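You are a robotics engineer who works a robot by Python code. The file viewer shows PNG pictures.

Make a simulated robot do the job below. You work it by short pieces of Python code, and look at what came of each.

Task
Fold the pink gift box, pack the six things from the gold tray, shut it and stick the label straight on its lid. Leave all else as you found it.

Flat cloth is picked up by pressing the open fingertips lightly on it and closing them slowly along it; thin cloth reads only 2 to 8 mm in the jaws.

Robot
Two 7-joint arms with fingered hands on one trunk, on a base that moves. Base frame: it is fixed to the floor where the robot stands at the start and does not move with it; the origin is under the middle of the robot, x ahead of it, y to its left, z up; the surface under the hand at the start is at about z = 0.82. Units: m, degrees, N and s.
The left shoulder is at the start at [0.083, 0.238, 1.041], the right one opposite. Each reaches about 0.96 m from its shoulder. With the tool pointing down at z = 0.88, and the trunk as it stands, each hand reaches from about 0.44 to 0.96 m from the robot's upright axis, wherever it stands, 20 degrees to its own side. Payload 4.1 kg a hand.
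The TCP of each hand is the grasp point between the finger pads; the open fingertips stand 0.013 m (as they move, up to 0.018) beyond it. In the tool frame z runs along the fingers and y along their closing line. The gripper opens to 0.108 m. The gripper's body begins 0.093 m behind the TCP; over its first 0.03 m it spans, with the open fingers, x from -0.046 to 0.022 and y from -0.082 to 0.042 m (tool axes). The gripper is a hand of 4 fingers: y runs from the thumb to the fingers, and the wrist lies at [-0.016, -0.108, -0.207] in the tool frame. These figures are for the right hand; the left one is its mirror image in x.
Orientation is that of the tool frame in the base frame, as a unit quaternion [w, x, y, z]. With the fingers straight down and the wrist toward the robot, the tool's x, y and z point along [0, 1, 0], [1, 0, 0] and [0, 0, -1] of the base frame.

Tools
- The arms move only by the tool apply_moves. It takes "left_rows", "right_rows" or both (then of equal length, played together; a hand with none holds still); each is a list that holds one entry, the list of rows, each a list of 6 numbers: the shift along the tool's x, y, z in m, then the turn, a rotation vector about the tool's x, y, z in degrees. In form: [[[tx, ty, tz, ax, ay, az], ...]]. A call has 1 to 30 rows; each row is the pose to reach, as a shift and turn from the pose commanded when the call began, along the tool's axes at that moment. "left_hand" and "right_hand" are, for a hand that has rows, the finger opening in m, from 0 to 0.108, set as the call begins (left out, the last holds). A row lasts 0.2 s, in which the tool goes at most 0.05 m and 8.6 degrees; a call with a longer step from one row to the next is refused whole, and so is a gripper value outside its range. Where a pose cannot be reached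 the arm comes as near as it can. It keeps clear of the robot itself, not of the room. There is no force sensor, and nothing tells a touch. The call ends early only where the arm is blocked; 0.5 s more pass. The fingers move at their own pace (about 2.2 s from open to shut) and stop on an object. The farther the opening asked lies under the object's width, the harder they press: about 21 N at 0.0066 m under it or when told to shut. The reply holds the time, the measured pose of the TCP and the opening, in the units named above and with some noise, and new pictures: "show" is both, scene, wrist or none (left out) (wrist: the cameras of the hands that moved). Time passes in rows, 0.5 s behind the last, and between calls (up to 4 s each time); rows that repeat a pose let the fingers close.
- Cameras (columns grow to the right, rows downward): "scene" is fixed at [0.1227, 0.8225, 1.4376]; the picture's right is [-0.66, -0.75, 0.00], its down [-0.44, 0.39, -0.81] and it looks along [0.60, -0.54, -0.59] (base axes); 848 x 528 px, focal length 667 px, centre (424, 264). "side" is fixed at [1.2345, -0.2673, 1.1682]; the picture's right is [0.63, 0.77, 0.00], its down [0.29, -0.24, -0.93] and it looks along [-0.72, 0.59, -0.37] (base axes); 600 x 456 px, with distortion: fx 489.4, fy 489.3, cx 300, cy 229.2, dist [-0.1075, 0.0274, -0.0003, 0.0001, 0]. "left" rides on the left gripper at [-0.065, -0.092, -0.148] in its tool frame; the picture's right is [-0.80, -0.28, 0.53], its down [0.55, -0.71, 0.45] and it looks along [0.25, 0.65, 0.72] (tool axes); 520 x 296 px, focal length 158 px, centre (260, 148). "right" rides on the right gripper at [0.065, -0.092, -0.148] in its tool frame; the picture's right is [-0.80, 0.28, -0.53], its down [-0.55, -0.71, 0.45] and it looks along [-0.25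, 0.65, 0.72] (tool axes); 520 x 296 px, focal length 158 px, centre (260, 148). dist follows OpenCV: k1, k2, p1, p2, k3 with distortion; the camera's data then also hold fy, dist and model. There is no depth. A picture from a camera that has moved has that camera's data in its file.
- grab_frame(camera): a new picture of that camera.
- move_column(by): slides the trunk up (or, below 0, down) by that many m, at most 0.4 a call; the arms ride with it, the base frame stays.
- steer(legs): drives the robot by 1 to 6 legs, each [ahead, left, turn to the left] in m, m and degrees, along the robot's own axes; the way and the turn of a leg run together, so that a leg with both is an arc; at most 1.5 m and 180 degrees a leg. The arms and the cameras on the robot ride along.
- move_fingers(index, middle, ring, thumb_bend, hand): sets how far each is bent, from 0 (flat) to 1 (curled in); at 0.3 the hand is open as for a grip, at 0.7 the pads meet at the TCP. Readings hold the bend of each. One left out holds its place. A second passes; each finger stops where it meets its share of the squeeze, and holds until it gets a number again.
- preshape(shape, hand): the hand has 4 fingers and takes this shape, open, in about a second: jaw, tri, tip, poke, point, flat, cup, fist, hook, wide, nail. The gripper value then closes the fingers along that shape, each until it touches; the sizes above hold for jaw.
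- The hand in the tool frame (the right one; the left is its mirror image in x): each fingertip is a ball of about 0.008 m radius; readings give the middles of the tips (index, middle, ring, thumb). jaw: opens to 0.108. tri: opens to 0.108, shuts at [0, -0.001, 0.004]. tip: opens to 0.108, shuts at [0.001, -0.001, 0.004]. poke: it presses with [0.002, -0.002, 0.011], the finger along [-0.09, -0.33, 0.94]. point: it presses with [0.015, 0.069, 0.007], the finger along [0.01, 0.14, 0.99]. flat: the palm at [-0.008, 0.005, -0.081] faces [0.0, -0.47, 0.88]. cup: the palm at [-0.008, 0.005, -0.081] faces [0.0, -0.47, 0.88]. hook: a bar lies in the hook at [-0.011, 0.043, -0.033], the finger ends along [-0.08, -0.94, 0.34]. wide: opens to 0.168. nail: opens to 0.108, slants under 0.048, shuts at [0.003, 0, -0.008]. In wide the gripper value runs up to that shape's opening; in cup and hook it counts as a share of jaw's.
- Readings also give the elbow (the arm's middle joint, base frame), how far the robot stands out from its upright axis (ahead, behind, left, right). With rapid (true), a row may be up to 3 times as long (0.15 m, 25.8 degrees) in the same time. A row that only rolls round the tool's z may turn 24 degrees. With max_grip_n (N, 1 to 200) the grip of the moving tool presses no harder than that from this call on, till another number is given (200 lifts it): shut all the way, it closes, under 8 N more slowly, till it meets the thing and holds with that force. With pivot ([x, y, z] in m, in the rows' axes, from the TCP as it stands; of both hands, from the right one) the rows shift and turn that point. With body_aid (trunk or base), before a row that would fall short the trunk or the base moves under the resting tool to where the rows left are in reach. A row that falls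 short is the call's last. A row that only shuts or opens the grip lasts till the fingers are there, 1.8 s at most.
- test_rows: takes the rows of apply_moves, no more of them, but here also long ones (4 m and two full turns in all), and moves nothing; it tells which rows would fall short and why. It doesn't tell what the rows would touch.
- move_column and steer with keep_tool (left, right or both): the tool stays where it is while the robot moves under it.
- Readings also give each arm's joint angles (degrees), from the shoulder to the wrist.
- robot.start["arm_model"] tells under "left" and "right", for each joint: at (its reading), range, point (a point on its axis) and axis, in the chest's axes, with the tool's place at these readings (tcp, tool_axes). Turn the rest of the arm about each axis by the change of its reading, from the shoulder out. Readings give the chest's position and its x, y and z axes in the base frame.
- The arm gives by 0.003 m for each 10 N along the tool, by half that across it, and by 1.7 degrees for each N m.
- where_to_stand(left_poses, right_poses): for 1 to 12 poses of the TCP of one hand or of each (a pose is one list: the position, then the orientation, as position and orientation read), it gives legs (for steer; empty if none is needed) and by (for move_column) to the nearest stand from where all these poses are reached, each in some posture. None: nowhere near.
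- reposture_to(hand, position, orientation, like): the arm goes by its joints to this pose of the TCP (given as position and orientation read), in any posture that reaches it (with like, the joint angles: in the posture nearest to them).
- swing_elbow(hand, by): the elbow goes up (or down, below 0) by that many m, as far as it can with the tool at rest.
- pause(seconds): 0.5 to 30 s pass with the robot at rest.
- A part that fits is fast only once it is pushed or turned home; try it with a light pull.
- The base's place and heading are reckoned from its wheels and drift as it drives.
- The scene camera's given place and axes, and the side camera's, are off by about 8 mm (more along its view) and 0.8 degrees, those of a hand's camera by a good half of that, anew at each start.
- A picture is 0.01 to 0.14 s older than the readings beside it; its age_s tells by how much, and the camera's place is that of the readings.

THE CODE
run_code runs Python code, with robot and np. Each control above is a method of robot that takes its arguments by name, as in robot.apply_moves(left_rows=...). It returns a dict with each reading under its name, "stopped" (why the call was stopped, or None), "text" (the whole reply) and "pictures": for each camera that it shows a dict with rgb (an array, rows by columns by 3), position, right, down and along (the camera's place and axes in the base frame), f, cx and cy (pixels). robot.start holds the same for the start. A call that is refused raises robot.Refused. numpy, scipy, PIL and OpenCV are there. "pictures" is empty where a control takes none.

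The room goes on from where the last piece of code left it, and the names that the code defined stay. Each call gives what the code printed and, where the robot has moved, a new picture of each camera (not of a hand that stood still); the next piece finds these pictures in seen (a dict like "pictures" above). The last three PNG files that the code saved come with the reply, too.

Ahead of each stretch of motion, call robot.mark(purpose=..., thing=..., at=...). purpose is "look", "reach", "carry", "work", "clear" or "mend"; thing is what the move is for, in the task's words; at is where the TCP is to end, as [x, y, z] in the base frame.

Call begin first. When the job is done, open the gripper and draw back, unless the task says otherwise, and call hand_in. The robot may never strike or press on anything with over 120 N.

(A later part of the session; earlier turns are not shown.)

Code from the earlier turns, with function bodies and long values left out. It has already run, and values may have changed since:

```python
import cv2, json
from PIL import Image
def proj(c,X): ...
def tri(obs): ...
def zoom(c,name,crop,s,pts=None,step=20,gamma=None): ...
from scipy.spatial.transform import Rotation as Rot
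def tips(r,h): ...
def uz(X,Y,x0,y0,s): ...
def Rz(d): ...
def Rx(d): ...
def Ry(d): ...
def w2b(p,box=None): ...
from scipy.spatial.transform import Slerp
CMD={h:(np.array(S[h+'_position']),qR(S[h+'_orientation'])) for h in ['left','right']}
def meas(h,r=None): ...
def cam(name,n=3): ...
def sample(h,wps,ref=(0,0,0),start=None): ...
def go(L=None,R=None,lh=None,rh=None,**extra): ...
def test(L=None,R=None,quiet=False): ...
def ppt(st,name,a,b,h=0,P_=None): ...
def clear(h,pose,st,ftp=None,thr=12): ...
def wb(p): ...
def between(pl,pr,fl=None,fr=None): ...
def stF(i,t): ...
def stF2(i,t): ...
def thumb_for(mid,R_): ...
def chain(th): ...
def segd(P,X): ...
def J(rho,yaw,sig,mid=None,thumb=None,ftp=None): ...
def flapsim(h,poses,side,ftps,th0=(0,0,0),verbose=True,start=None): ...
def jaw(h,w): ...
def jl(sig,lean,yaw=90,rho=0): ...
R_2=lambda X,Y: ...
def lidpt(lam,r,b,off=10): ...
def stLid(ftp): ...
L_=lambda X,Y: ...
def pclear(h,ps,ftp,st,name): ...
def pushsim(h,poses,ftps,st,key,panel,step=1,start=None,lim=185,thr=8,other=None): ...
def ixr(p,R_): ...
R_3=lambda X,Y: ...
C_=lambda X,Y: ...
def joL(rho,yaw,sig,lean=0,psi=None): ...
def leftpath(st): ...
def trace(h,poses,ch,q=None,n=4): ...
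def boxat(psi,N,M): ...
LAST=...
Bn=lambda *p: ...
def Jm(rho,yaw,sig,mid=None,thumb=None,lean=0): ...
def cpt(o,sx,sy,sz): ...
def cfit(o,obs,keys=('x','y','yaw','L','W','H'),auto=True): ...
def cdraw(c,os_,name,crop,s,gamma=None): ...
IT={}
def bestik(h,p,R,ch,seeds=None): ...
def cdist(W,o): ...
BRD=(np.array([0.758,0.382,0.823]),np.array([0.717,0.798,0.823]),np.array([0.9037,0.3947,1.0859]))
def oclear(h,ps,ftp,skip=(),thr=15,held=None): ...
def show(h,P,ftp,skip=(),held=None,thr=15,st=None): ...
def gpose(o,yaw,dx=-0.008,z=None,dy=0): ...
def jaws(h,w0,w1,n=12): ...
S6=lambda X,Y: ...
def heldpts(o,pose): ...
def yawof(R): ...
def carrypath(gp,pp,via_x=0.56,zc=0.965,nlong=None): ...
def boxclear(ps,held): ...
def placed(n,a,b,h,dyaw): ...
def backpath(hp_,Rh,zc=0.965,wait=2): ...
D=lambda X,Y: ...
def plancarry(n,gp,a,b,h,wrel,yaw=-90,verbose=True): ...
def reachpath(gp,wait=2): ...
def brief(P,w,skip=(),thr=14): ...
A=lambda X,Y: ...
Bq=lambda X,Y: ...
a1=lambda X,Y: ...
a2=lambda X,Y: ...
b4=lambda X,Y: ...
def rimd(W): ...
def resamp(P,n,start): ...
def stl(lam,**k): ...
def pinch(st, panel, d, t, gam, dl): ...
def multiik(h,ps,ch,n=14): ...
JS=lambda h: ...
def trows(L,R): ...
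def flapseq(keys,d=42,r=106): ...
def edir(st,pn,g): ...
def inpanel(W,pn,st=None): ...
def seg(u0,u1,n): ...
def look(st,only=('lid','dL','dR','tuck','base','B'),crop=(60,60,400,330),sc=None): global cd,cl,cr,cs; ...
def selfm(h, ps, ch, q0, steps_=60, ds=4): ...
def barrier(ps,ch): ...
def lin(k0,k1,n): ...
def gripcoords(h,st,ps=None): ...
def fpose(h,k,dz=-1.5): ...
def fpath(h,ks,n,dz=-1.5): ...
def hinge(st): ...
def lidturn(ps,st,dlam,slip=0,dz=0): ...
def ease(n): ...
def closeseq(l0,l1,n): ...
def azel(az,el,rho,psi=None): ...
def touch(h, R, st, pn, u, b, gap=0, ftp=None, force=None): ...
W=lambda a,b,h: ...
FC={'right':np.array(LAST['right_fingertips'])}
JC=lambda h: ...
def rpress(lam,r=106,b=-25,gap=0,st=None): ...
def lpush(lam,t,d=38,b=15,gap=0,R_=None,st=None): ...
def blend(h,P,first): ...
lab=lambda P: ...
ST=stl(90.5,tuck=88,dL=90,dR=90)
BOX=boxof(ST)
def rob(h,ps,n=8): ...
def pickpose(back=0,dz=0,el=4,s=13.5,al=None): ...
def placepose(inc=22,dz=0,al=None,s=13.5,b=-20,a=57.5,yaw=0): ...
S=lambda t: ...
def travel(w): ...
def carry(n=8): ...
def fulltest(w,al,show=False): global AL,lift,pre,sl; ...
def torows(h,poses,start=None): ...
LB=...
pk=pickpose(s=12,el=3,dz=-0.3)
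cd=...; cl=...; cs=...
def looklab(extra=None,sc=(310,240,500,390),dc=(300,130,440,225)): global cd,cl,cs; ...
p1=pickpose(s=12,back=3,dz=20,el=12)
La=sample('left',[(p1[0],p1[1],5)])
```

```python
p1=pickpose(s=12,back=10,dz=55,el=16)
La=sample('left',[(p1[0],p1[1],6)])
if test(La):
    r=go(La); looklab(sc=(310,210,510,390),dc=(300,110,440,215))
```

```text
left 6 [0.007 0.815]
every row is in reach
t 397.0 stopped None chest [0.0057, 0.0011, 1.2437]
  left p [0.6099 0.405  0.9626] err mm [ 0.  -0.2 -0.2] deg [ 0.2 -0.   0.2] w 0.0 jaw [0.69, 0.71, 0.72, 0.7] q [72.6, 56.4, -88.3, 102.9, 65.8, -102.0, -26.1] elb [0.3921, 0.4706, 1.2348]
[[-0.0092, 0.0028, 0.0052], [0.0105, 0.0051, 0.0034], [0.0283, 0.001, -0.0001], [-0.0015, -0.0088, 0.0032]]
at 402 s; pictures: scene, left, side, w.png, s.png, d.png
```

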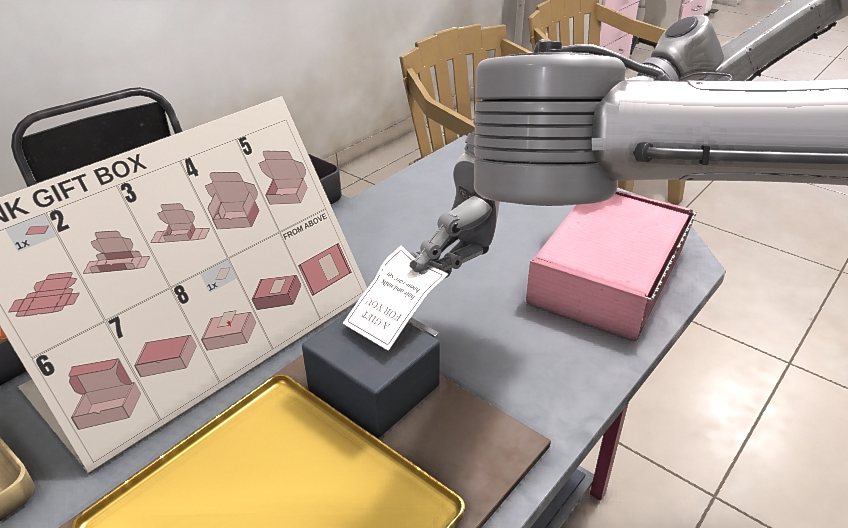

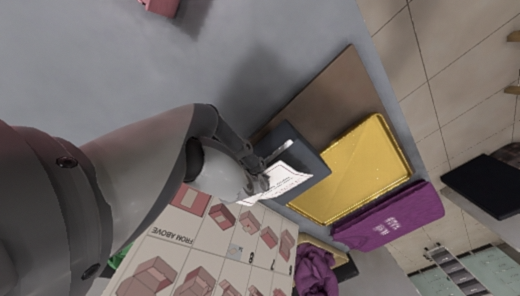

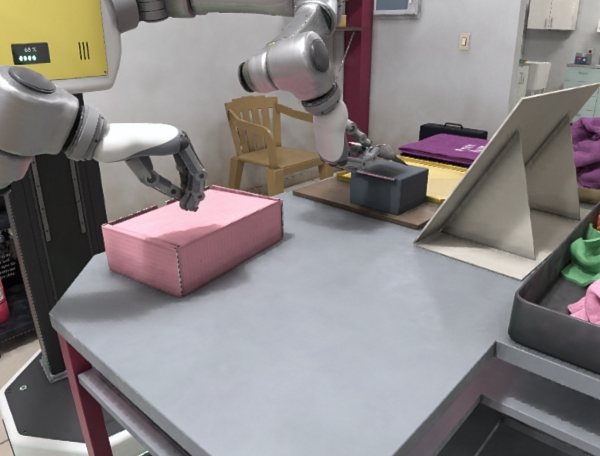

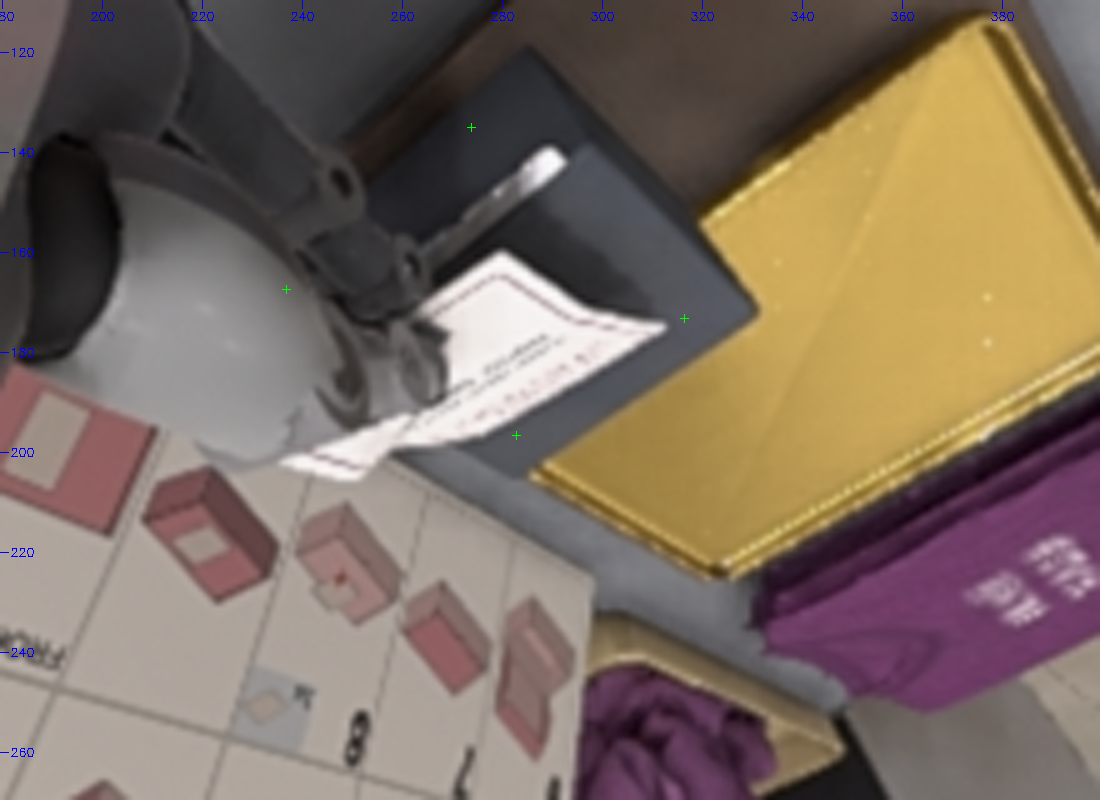

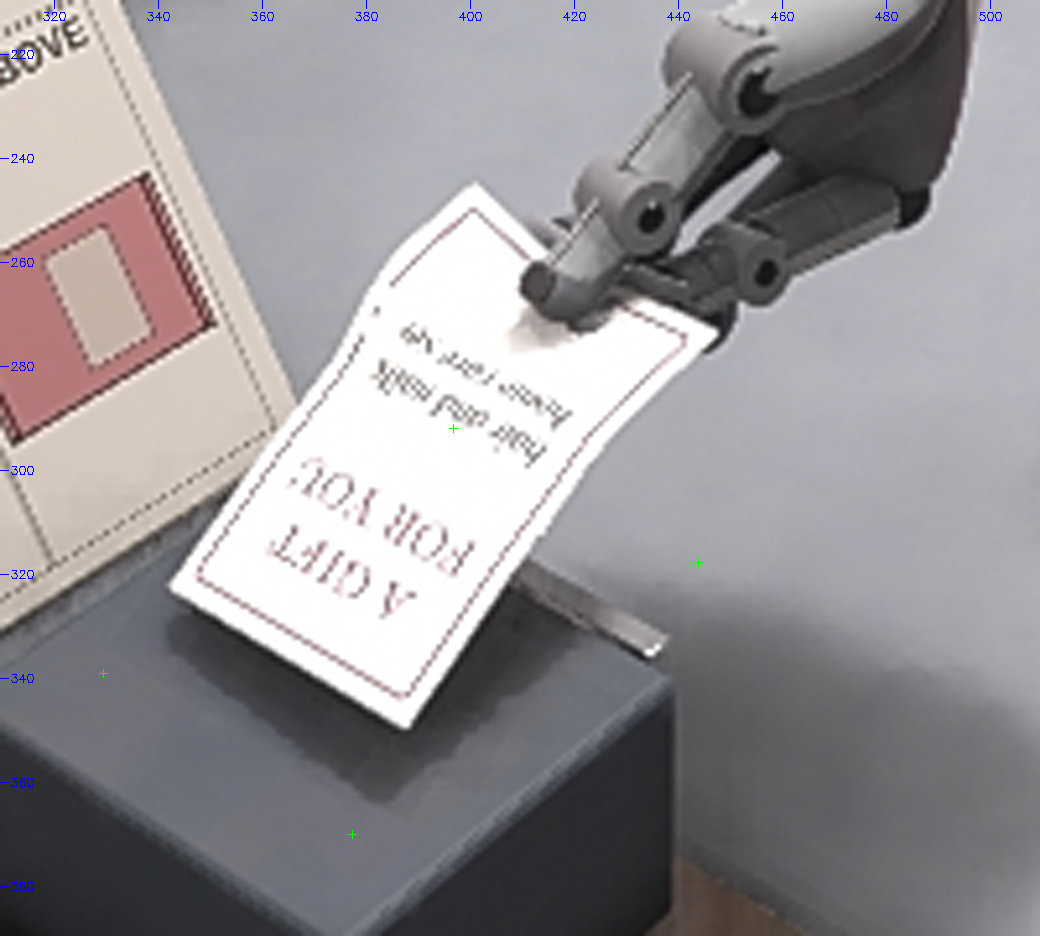

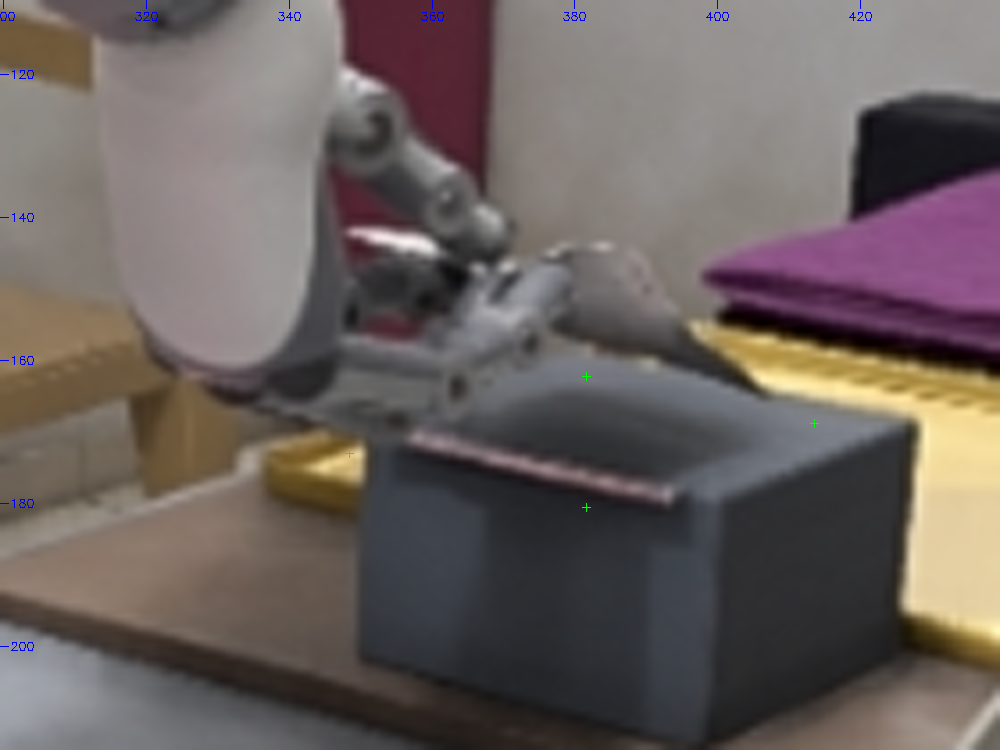

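```python
s_=5.2; fs=lambda X,Y:uz(X,Y,310,210,s_); fw=lambda X,Y:uz(X,Y,180,110,5); fd=lambda X,Y:uz(X,Y,300,110,1000/140)
O={'farL':[(cs,*fs(406,731)),(cl,*fw(668,327))],'farR':[(cs,*fs(168,588)),(cd,*fd(768,396))],'nearL':[(cs,*fs(720,331)),(cl,*fw(502,251)),(cd,*fd(343,232))],'nearR':[(cs,*fs(476,181)),(cl,*fw(277,461))]}
p,R=meas('left'); LC={}
for k,o in O.items():
    X,res=tri(o); LC[k]=X; print(k,np.round(X,4),res,'tool',np.round(R.T@(X-p)*1000,1))
v=LC['farR']-LC['farL']; print('far edge',np.linalg.norm(v),np.degrees(np.arctan2(v[1],v[0])),np.degrees(np.arcsin(v[2]/np.linalg.norm(v))))
v=(LC['farR']+LC['farL']-LC['nearL']-LC['nearR'])/2; print('axis',np.linalg.norm(v),np.degrees(np.arctan2(v[1],v[0])),np.degrees(np.arcsin(v[2]/np.linalg.norm(v))))
```

```text
farL [0.5617 0.4967 0.9219] [array([-0.1, -0.1]), array([ 0. , -0.1])] tool [-48.2  14.2  99.3]
farR [0.6348 0.5049 0.9186] [array([1. , 0.3]), array([ 0.6, -0.2])] tool [ 24.9  15.1 108.1]
nearL [0.5749 0.3939 0.9687] [array([0. , 0.1]), array([0. , 0.6]), array([-0.2,  0.2])] tool [-35.   -2.9 -12.4]
nearR [0.6466 0.4041 0.9768] [array([0.3, 0.4]), array([-0.3,  0.5])] tool [ 36.7 -13.4  -4.8]
far edge 0.07361045844440299 6.384863054454543 -2.5381695976228724
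axis 0.1152436807804161 96.97170415393965 -27.09455771518756
at 402 s; pictures: none, as the robot has not moved
```

```python
cs=cam('scene',10)
u=BRD[1]-BRD[0]; u/=np.linalg.norm(u); v=BRD[2]-BRD[0]; v-=u*(v@u); lv=np.linalg.norm(v); v/=lv
res=0.00022; us=np.arange(0.27,0.0,-res); vs=np.arange(0.16,0.02,-res)
Pp=BRD[0]+us[None,:,None]*u+vs[:,None,None]*v; uv=proj(cs,Pp).astype(np.float32)
im=cv2.remap(cs['rgb'],uv[...,0],uv[...,1],cv2.INTER_CUBIC); Image.fromarray(im).save('s.png'); print(im.shape)
```

```text
(637, 1228, 3)
at 402 s; pictures: s.png
```

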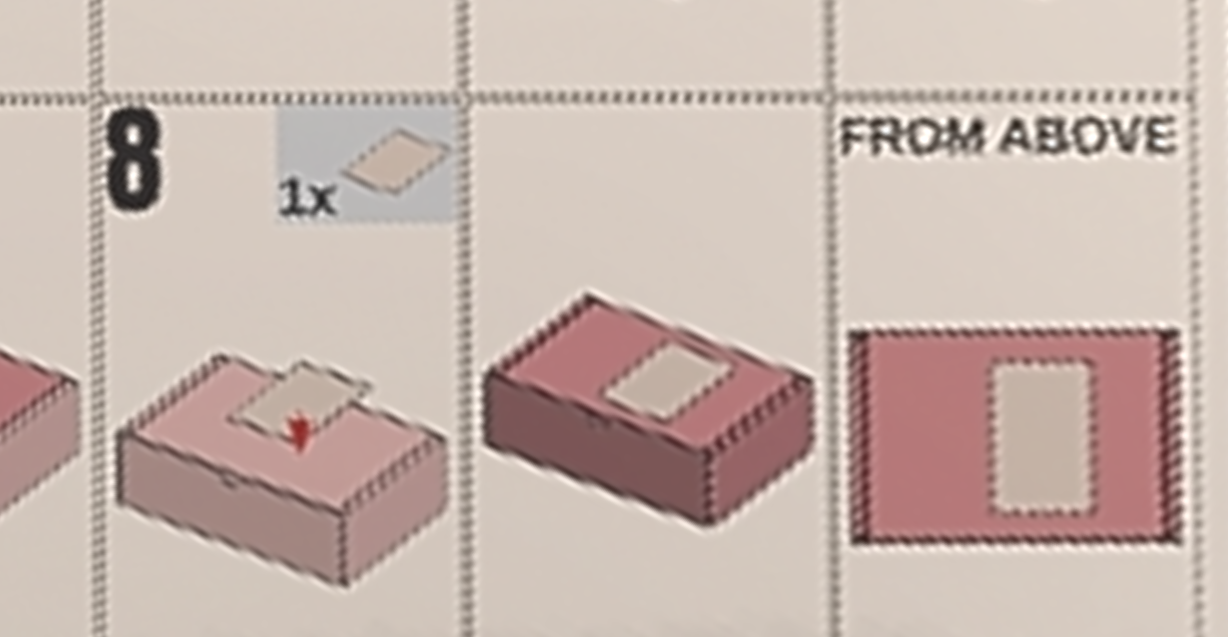

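```python
FE=np.array([-0.0116,0.0146,0.1037]); ALE=-7.0
def labpose(h,inc=16,a=57.5,b=-20.6,yaw=0,roll=0):
    R_=Rz(ST['psi']+yaw)@Rx(roll)@Ry(inc)@azel(ALE,0,180,psi=0); return W(a,b,75.5+h)-R_@FE,R_
hv=labpose(14); s_=Slerp([0,1],Rot.from_matrix([CMD['left'][1],hv[1]]))
La=sample('left',[(np.array([0.598,0.35,0.985]),s_(0.16).as_matrix(),3),(np.array([0.565,0.19,0.995]),s_(0.62).as_matrix(),5),(hv[0]+[0.003,0.025,0.017],s_(0.96).as_matrix(),5),(hv[0],hv[1],3)])
held=np.array([R.T@(X-p) for X in LC.values()])
for k,a in enumerate(La): print(k,np.round(a[0],3),'far z',np.round((a[0]+held[:2]@a[1].T)[:,2],3),clear('left',a,ST,JS('left'),25),oclear('left',a,JS('left'),skip=tuple(IT)+('label',),thr=12,held=held),between(a,CMD['right']))
if test(La):
    r=go(La)
    p,R=meas('left'); HP=p+held@R.T
    looklab(HP,sc=(500,140,730,350),dc=(90,130,310,310)); cr=cam('right',4); zoom(cr,'w.png',(0,0,400,296),2.8,pts=proj(cr,HP))
```

```text
0 [0.607 0.39  0.972] far z [0.931 0.928]   158
1 [0.603 0.372 0.98 ] far z [0.938 0.935]   148
2 [0.598 0.35  0.985] far z [0.943 0.94 ]   139
3 [0.593 0.323 0.988] far z [0.946 0.944]   134
4 [0.586 0.29  0.991] far z [0.949 0.946]   128
5 [0.58  0.255 0.993] far z [0.951 0.949]   123
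6 [0.572 0.22  0.994] far z [0.952 0.95 ]   112
7 [0.565 0.19  0.995] far z [0.953 0.951]   109
8 [0.556 0.163 0.993] far z [0.951 0.949]   102
9 [0.546 0.136 0.99 ] far z [0.947 0.946]   90
10 [0.537 0.112 0.984] far z [0.942 0.94 ]   80
11 [0.529 0.091 0.978] far z [0.936 0.935]   78
12 [0.525 0.076 0.973] far z [0.93  0.929]   79
13 [0.523 0.065 0.967] far z [0.925 0.924]   80
14 [0.522 0.056 0.962] far z [0.919 0.918]   81
15 [0.522 0.051 0.956] far z [0.913 0.912] middle/F 21  82
left 16 [0.036 7.245]
every row is in reach
t 406.0 stopped None chest [0.0057, -0.0006, 1.246]
  left p [0.5228 0.0511 0.9563] err mm [ 1.2 -0.   0.6] deg [0.2 0.  0.1] w 0.0 jaw [0.69, 0.71, 0.72, 0.7] q [80.2, 31.4, -104.3, 135.0, 35.4, -97.8, -40.6] elb [0.4639, 0.3181, 1.2143]
[[-0.0092, 0.0028, 0.0052], [0.0105, 0.0051, 0.0034], [0.0283, 0.001, -0.0001], [-0.0015, -0.0088, 0.0032]]
at 410 s; pictures: scene, left, side, s.png, d.png, w.png
```

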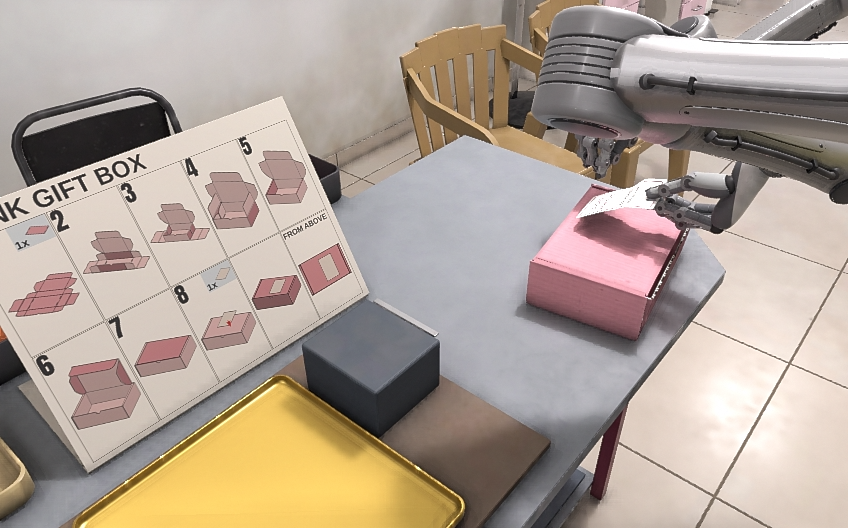

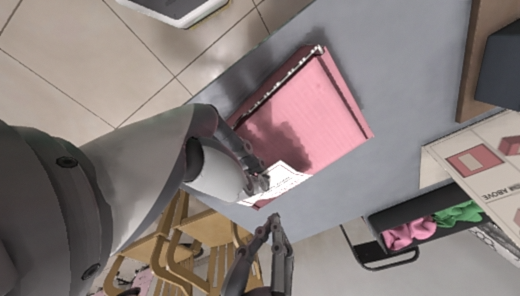

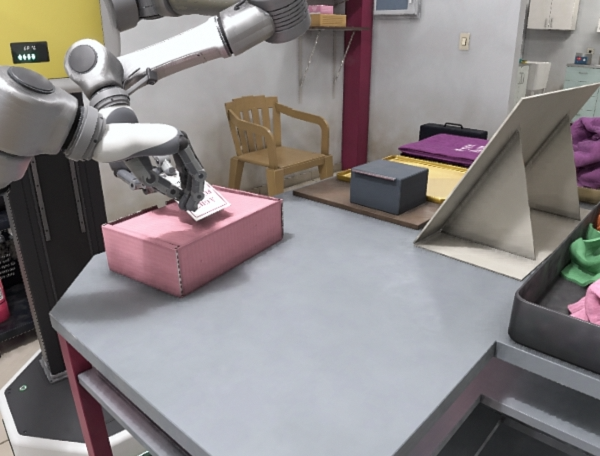

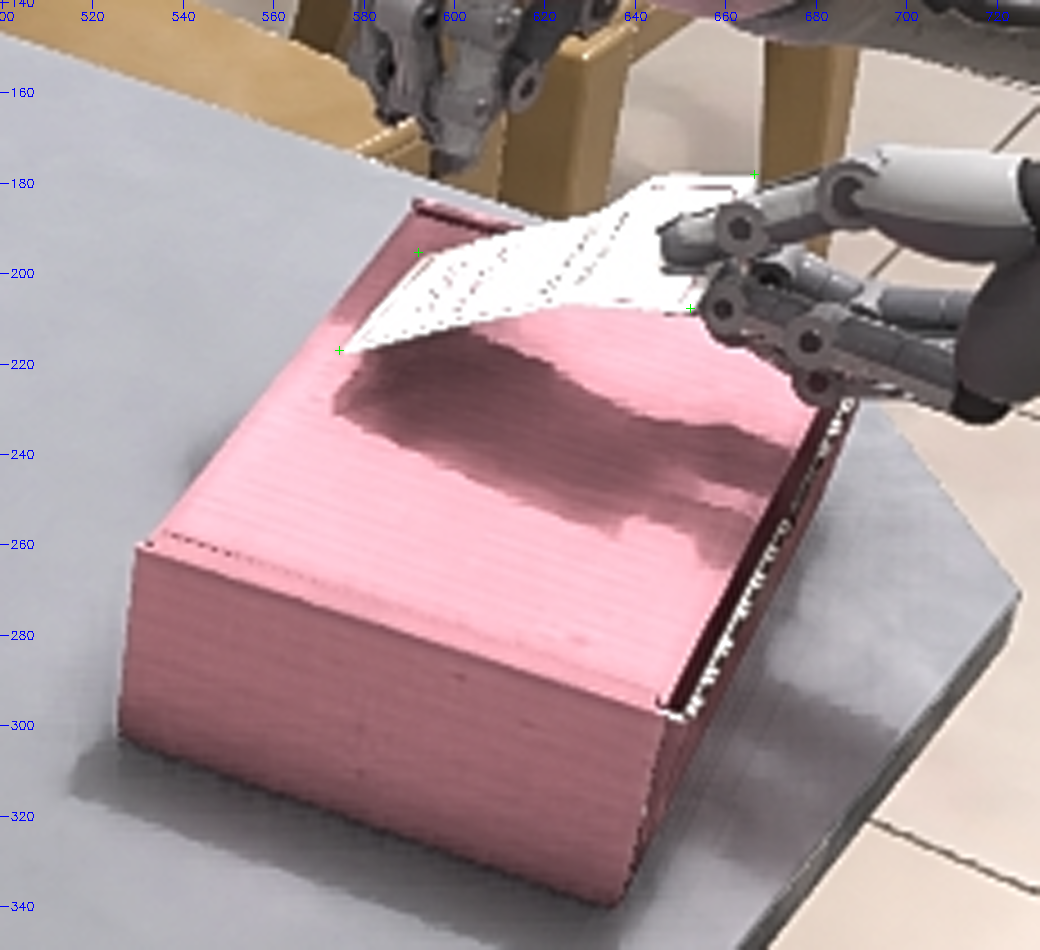

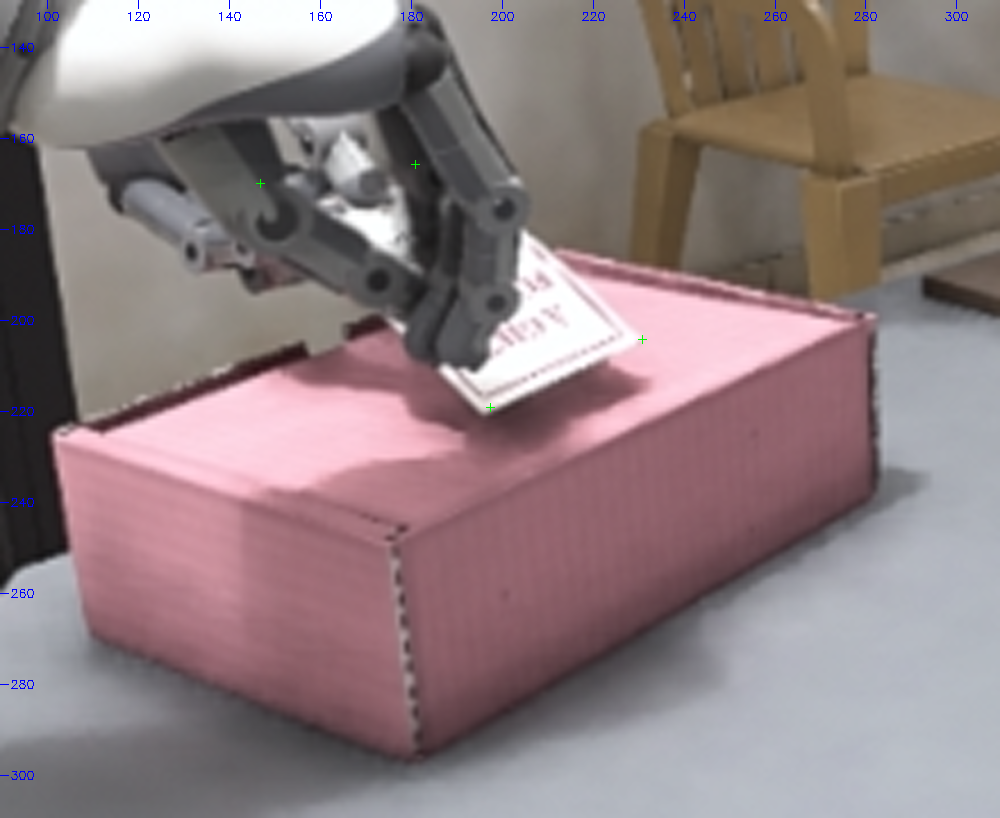

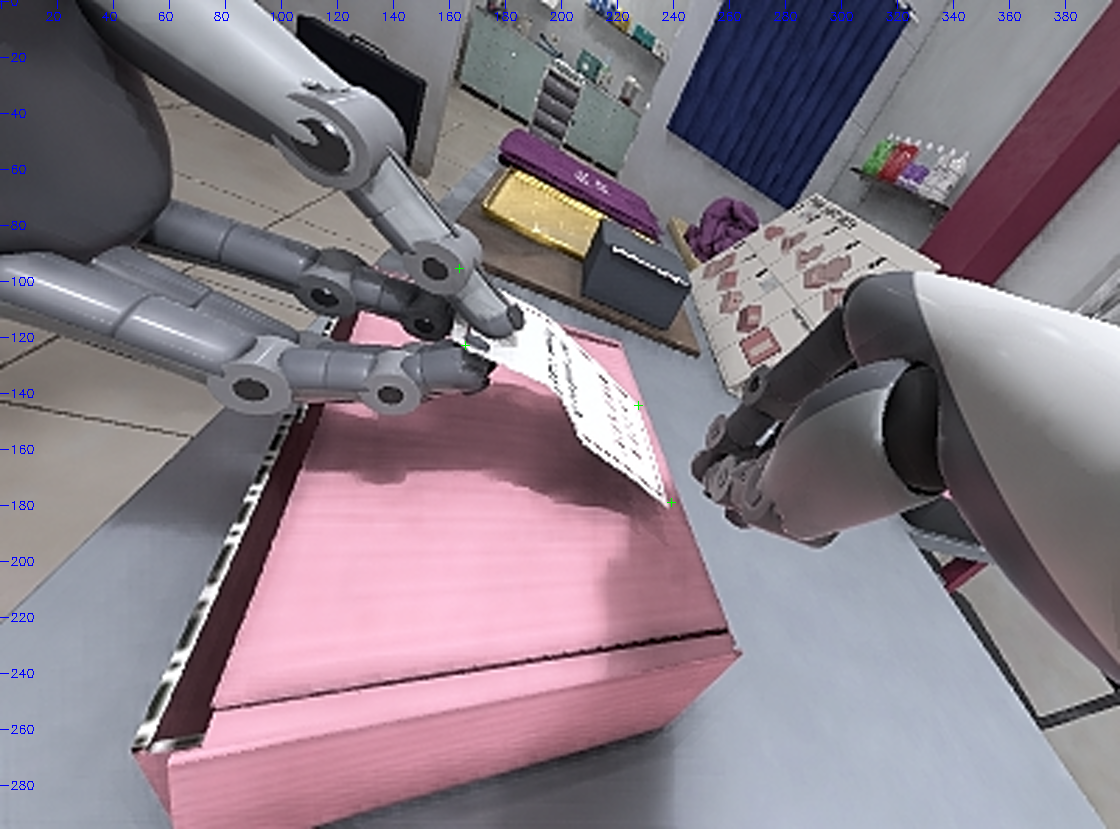

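```python
cs=cam('scene',8); cd=cam('side',8); cl=cam('left',6); cr=cam('right',6)
zoom(cs,'s.png',(520,165,705,310),6.5,step=10)
zoom(cd,'d.png',(95,165,295,265),6,step=10)
zoom(cl,'w.png',(215,35,385,220),6,step=10)
```

```text
at 410 s; pictures: s.png, d.png, w.png
```

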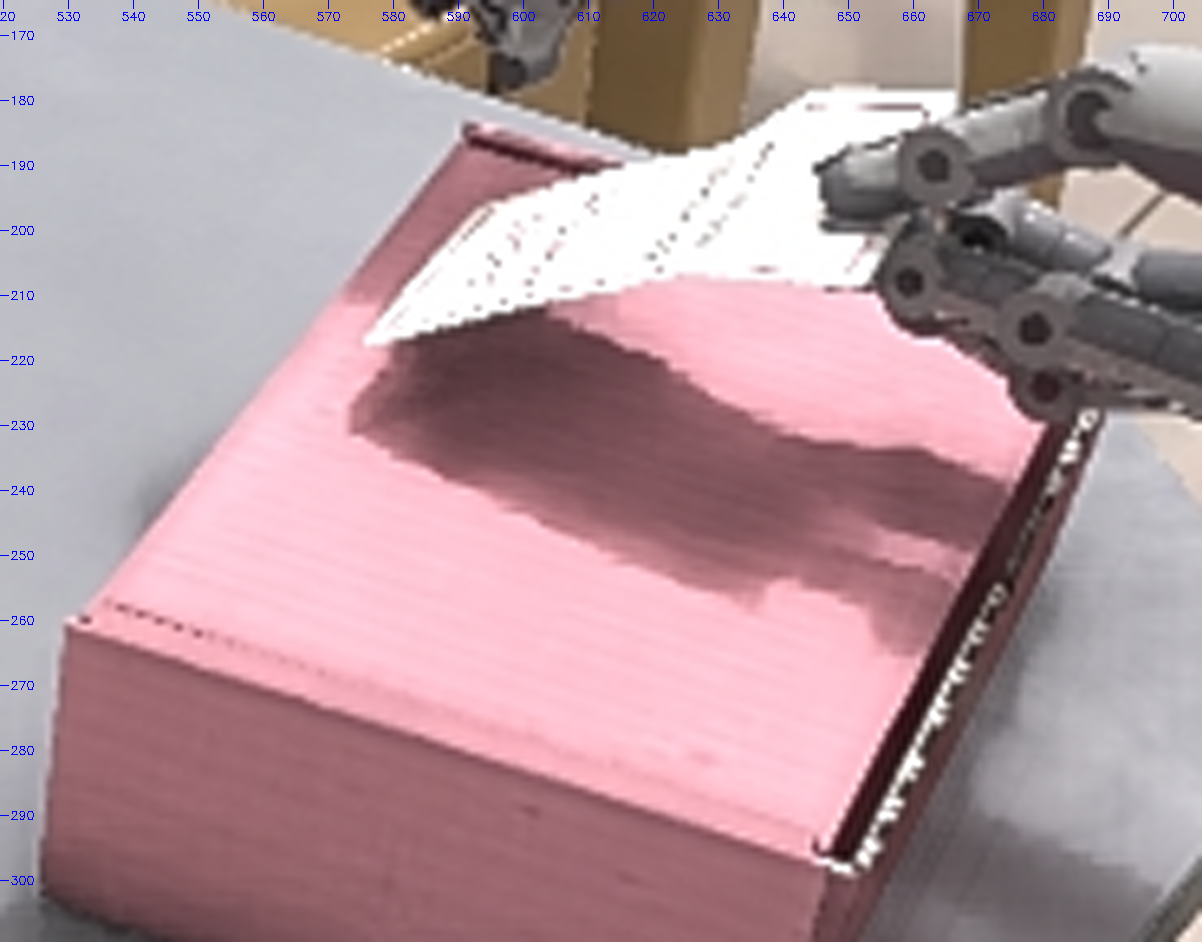

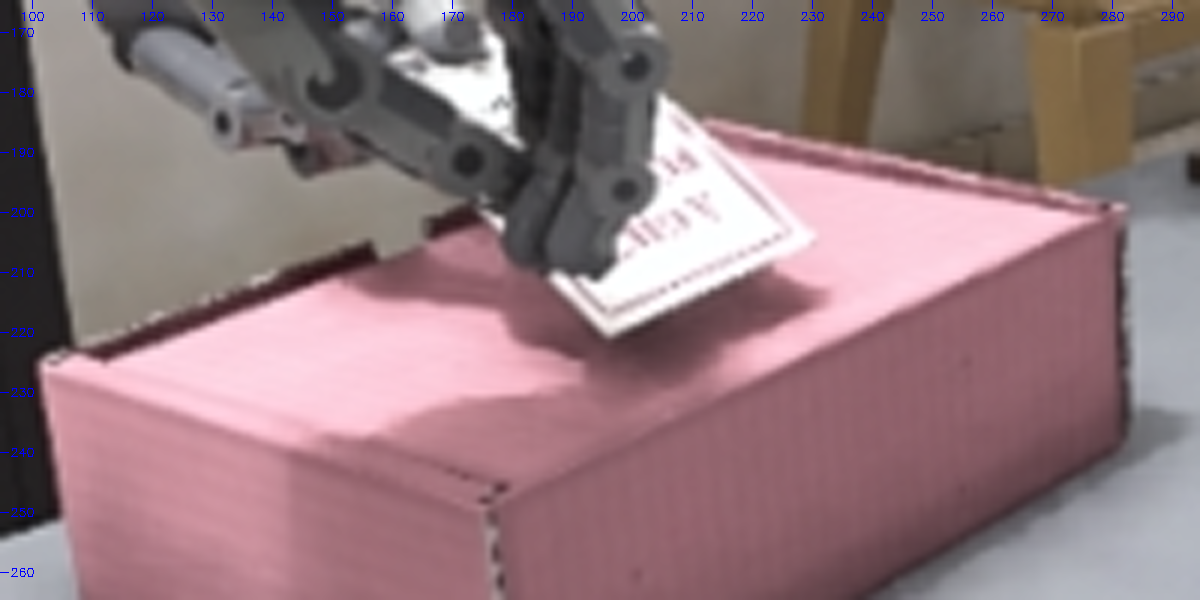

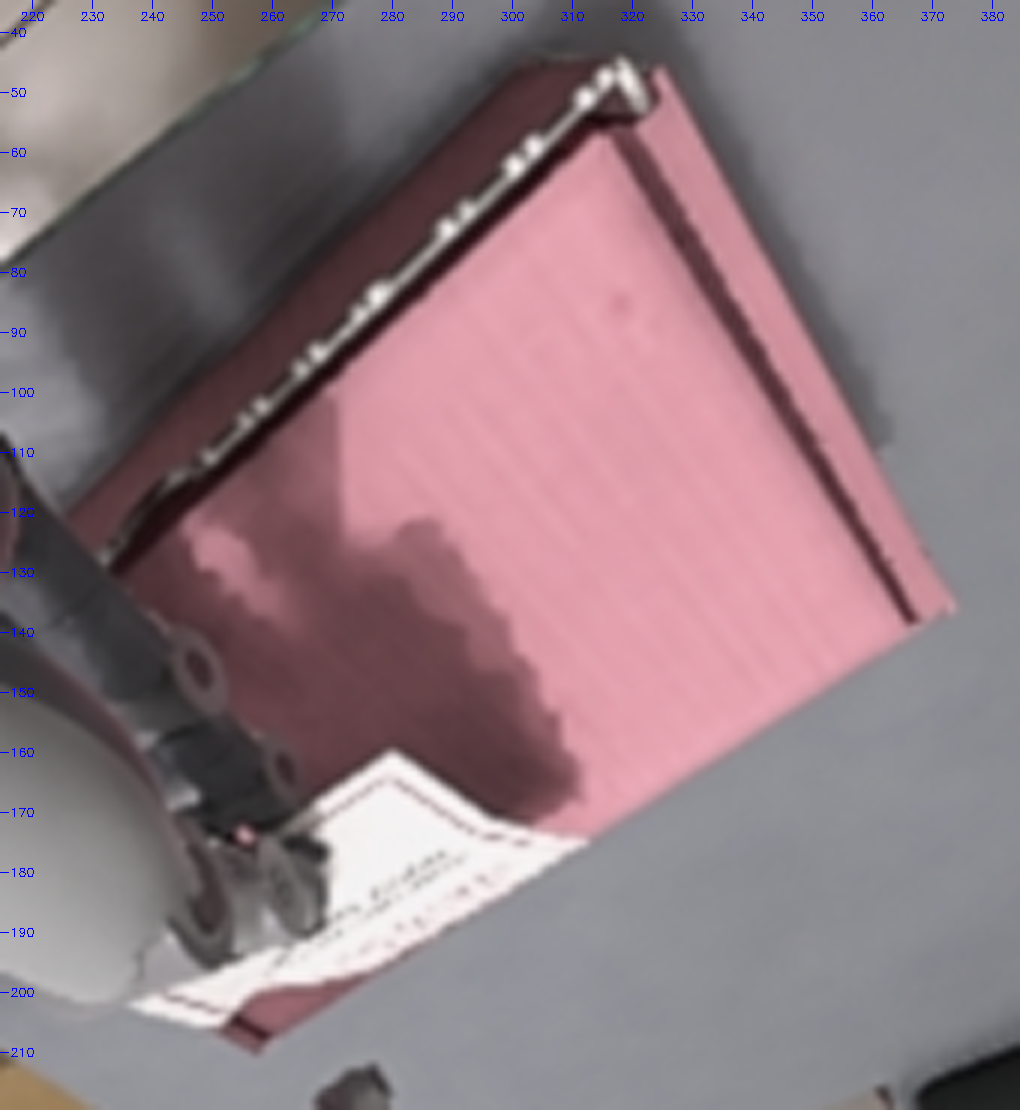

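```python
O={'farL':[(cs,575.3,218),(cd,230.7,204.3),(cl,313,175)],'farR':[(cs,594.5,195.7),(cd,196,221),(cr,238,180.3)],
   'nearL':[(cl,280,159.3),(cs,653,209.3)],'nearR':[(cl,235.5,202),(cs,667,178.5)],
   'BL':[(cs,529.3,260.5),(cd,282.6,199.3),(cl,374,136.3)],'BR':[(cs,591,183.5),(cd,176.5,250),(cl,257.7,210.3),(cr,264,233)],
   'FLtop':[(cl,324.7,45.5),(cs,646,297.8)],'FRtop':[(cd,101.3,225.5),(cr,60,270)],'lidFL':[(cl,314.5,56.3),(cs,646.3,295.3)],'lidFR':[(cr,76,252.5),(cd,112,225.3)]}
X={}
for k,o in O.items():
    X[k],res=tri(o); print(k,np.round(w2b(X[k][None],BOX)[0],1),[r_.tolist() for r_ in res])
ang=lambda v:np.degrees(np.arctan2(v[1],v[0]))
print('box back edge',ang(X['BL']-X['BR'])-90,'front',ang(X['FLtop']-X['FRtop'])-90,'sides',ang(X['BL']-X['FLtop']),ang(X['BR']-X['FRtop']))
print('label far edge',ang(X['farL']-X['farR'])-90,'sides',ang(X['farL']-X['nearL']),ang(X['farR']-X['nearR']),'axis',ang(X['farL']+X['farR']-X['nearL']-X['nearR']))
print('left tips',np.round(w2b(tips(LAST,'left'),BOX)))
```

```text
farL [57.7 16.1 89.7] [[0.0, -0.3], [-0.5, 0.4], [0.6, -0.1]]
farR [ 56.2 -59.4  88.1] [[-0.8, 0.4], [-0.5, -0.8], [-0.2, 0.5]]
nearL [-46.   15.8 135.6] [[0.0, 0.1], [0.1, 0.1]]
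nearR [-43.7 -56.1 147.3] [[0.0, 0.3], [0.1, 0.2]]
BL [ 81.3 123.4  71.4] [[0.1, 0.2], [-0.4, 0.5], [0.9, 0.3]]
BR [  80.7 -124.6   71.4] [[0.2, -0.0], [-1.0, 0.3], [1.0, 0.2], [-0.3, 0.3]]
FLtop [-80.4 122.9  70.6] [[0.7, 1.2], [1.0, 0.6]]
FRtop [ -79.7 -124.1   72.6] [[0.1, -0.1], [-0.3, 0.4]]
lidFL [-77.9 110.7  65.4] [[0.5, 0.8], [0.7, 0.5]]
lidFR [ -75.2 -111.2   68.4] [[3.2, -3.7], [-1.3, 0.7]]
box back edge 17.66322566314402 front 17.95437463369376 sides 17.96004794452244 17.594186199554983
label far edge 16.640777709111006 sides 17.97208817298466 15.897464625047991 axis 16.954179324139496
left tips [[-32. -11. 129.]
 [-37. -31. 127.]
 [-41. -48. 133.]
 [-32. -19. 140.]]
at 410 s; pictures: none, as the robot has not moved
```

```python
ST=stl(92,tuck=86); FL_=np.array(LAST['left_fingertips']); FC['right']=np.array(LAST['right_fingertips'])
hl=lambda a:w2b(ppt(ST,'lid',152+(82-a),0,-2.5)[None],BOX)[0]
print('lid top model',np.round(hl(57),1),np.round(hl(-40),1),np.round(hl(-72),1))
PIN=np.array([0,-0.003,0.004]); pc=w2b((CMD['left'][0]+CMD['left'][1]@PIN)[None],BOX)[0]; print('pinch now',np.round(pc,1))
def pinchpose(a,b,h,inc,yaw=0.9):
    R_=Rz(ST['psi']+yaw)@Ry(inc)@azel(ALE,0,180,psi=0); return W(a,b,h)-R_@PIN,R_
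for inc,h in ((20,114),(22,112),(24,110),(28,106)):
    ps=pinchpose(pc[0]+1,pc[1]-0.4,h,inc); print(inc,h,clear('left',ps,ST,FL_,12))
for az,el,rho in ((75,66,-15),(75,72,-5),(75,75,0),(70,78,5),(80,75,5),(80,80,0)):
    R_=azel(az,el,rho); T=(FC['right']@R_.T)@Rz(ST['psi'])*1000; print(az,el,rho,np.round(T,1).tolist())
```

```text
lid top model [57.1 -0.  72.6] [-39.8   0.   69.2] [-71.8  -0.   68.1]
pinch now [-34.1 -20.  134.1]
20 114 middle/F 8
22 112 middle/F 8
24 110 middle/F 8
28 106 middle/F 8
75 66 -15 [[-0.9, 14.1, -1.3], [6.9, -7.5, -2.9], [25.4, -9.5, -1.3], [-1.1, 3.1, 1.6]]
75 72 -5 [[-3.1, 13.5, -3.0], [8.1, -6.5, -1.8], [26.6, -5.3, 0.5], [-1.7, 3.0, 1.2]]
75 75 0 [[-4.2, 13.0, -3.8], [8.7, -5.9, -1.3], [26.9, -3.0, 1.0], [-1.9, 2.9, 1.0]]
70 78 5 [[-4.1, 12.8, -4.5], [8.7, -6.0, -1.0], [26.9, -3.0, 1.3], [-1.9, 3.0, 0.9]]
80 75 5 [[-6.3, 12.1, -3.9], [9.6, -4.4, -1.1], [27.0, 1.7, 1.6], [-2.4, 2.5, 1.0]]
80 80 0 [[-5.4, 12.2, -4.7], [9.1, -5.2, -1.0], [27.1, -0.6, 0.6], [-2.1, 2.8, 0.8]]
at 410 s; pictures: none, as the robot has not moved
```

```python
print(LAST['right_fingertips'],LAST['right_bend'],LAST['right_grip_width'])
zoom(cr,'w.png',(200,90,360,230),6,pts=proj(cr,tips(LAST,'right')),step=10)
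zoom(cs,'s.png',(560,120,650,200),10,pts=proj(cs,tips(LAST,'right')),step=10)
```

```text
[[0.0074, 0.0101, 0.0066], [-0.0099, -0.0037, 0.0004], [-0.0268, 0.0042, 0.0001], [0.0026, 0.0025, -0.0004]] [0.65, 0.73, 0.71, 0.71] 0.0
at 410 s; pictures: w.png, s.png
```

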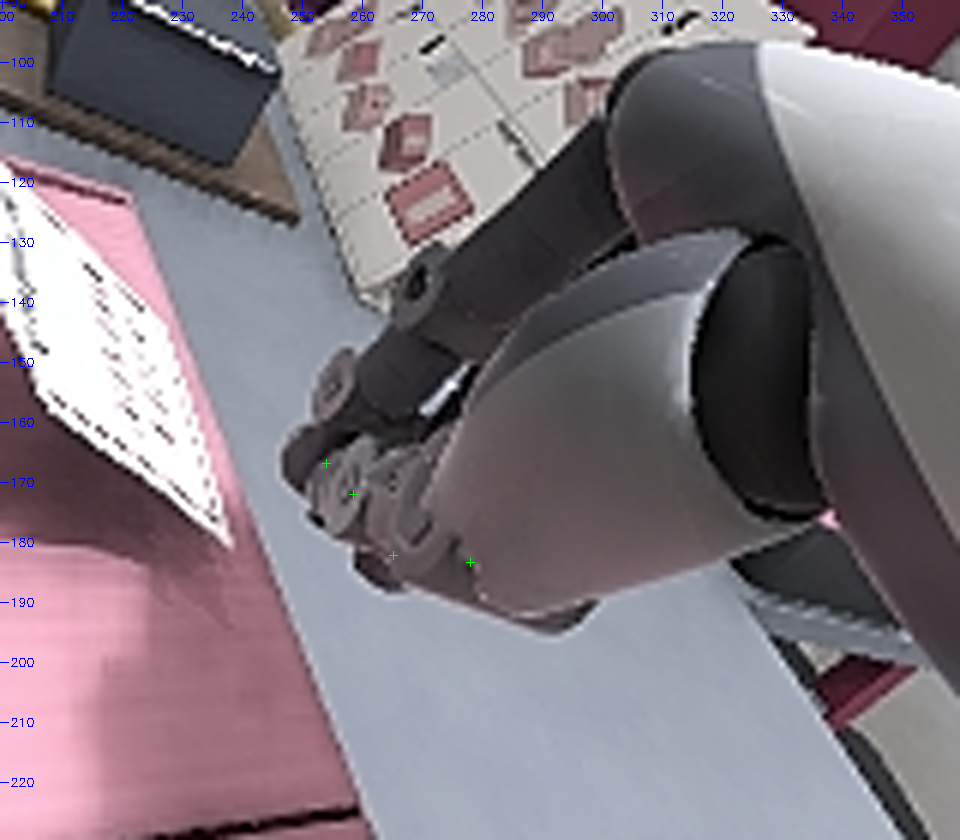

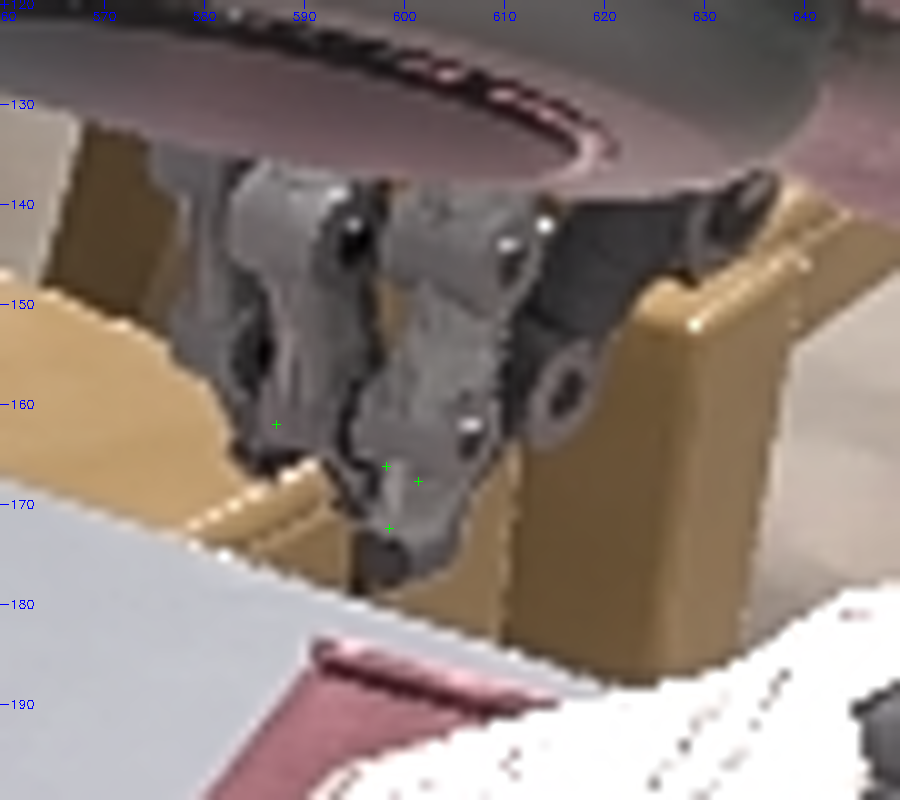

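```python
pd=pinchpose(pc[0]+1.2,pc[1]-0.6,113,21)
La=sample('left',[(pd[0],pd[1],6)])
RD=azel(82,86,3); JR=jaw('right',0.008)
print(np.round((JR@RD.T)@Rz(ST['psi'])*1000,1))
def dab(a,b,gap,R_=None,ftp=None):
    R_=RD if R_ is None else R_; T=((JR if ftp is None else ftp)@R_.T)@Rz(ST['psi'])*1000
    hh=max(hl(a+t[0])[2]+8-t[2] for t in T); return W(a,b,hh+gap),R_
d0=dab(40,-21,24); s_=Slerp([0,1],Rot.from_matrix([CMD['right'][1],RD]))
Ra=sample('right',[(W(50,-55,123),s_(0.55).as_matrix(),4),(d0[0],RD,4)])
print(np.round(w2b(d0[0][None],BOX)),between(pd,d0),between(pd,dab(40,-21,0)))
print(trows(La+[pd]*3,Ra+[dab(40,-21,-2)]))
if test(La,Ra):
    r=go(La,Ra,rh=0.008)
    tg=np.array([W(57.5,-20.6+38.4,72.6),W(57.5,-20.6-38.4,72.6)])
    looklab(tg,sc=(520,150,730,310),dc=(95,150,295,280)); cr=cam('right',4)
    im=np.vstack([zoom(cl,None,(200,30,400,230),3,pts=proj(cl,tg))[:, :600],zoom(cr,None,(130,70,330,270),3,pts=proj(cr,tg))]); Image.fromarray(im).save('w.png')
    print(LAST['right_fingertips'],np.round(w2b(tips(LAST,'right'),BOX),1))
```

```text
[[ -7.4  12.9  -3.2]
 [ 11.   11.3  -3.3]
 [ 28.9   9.4   1.3]
 [ -1.4 -11.7  -3.3]]
[[ 40. -21. 108.]] 49 47
every row is in reach
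left 8 [0.004 1.035]
right 8 [0.011 4.38 ]
every row is in reach
t 412.1 stopped None chest [0.0058, -0.0001, 1.246]
  left p [0.5228 0.0526 0.9347] err mm [-0.   1.8 -0.3] deg [-0.  -0.  -0.1] w 0.0 jaw [0.69, 0.71, 0.72, 0.7] q [78.6, 32.5, -103.0, 133.4, 37.4, -93.2, -42.2] elb [0.4592, 0.3275, 1.2072]
  right p [0.5977 0.0748 0.9318] err mm [0.6 1.1 0.7] deg [-0.1 -0.  -0.2] w 0.0085 jaw [0.67, 0.67, 0.67, 0.66] q [95.6, 29.9, -121.0, 79.0, -4.9, 32.7, 82.9] elb [0.4691, -0.2795, 1.3043]
[[-0.0092, 0.0028, 0.0052], [0.0105, 0.0051, 0.0034], [0.0283, 0.001, -0.0001], [-0.0015, -0.0088, 0.0032]]
[[0.0077, 0.0115, 0.0039], [-0.0101, 0.0113, 0.0038], [-0.0264, 0.0115, -0.0004], [0.0002, -0.0124, 0.0027]] [[ 34.3  -7.8 105.3]
 [ 52.   -9.6 105.4]
 [ 68.2 -11.1 109.7]
 [ 39.6 -32.3 104.9]]
at 412 s; pictures: scene, right, left, side, s.png, d.png, w.png
```

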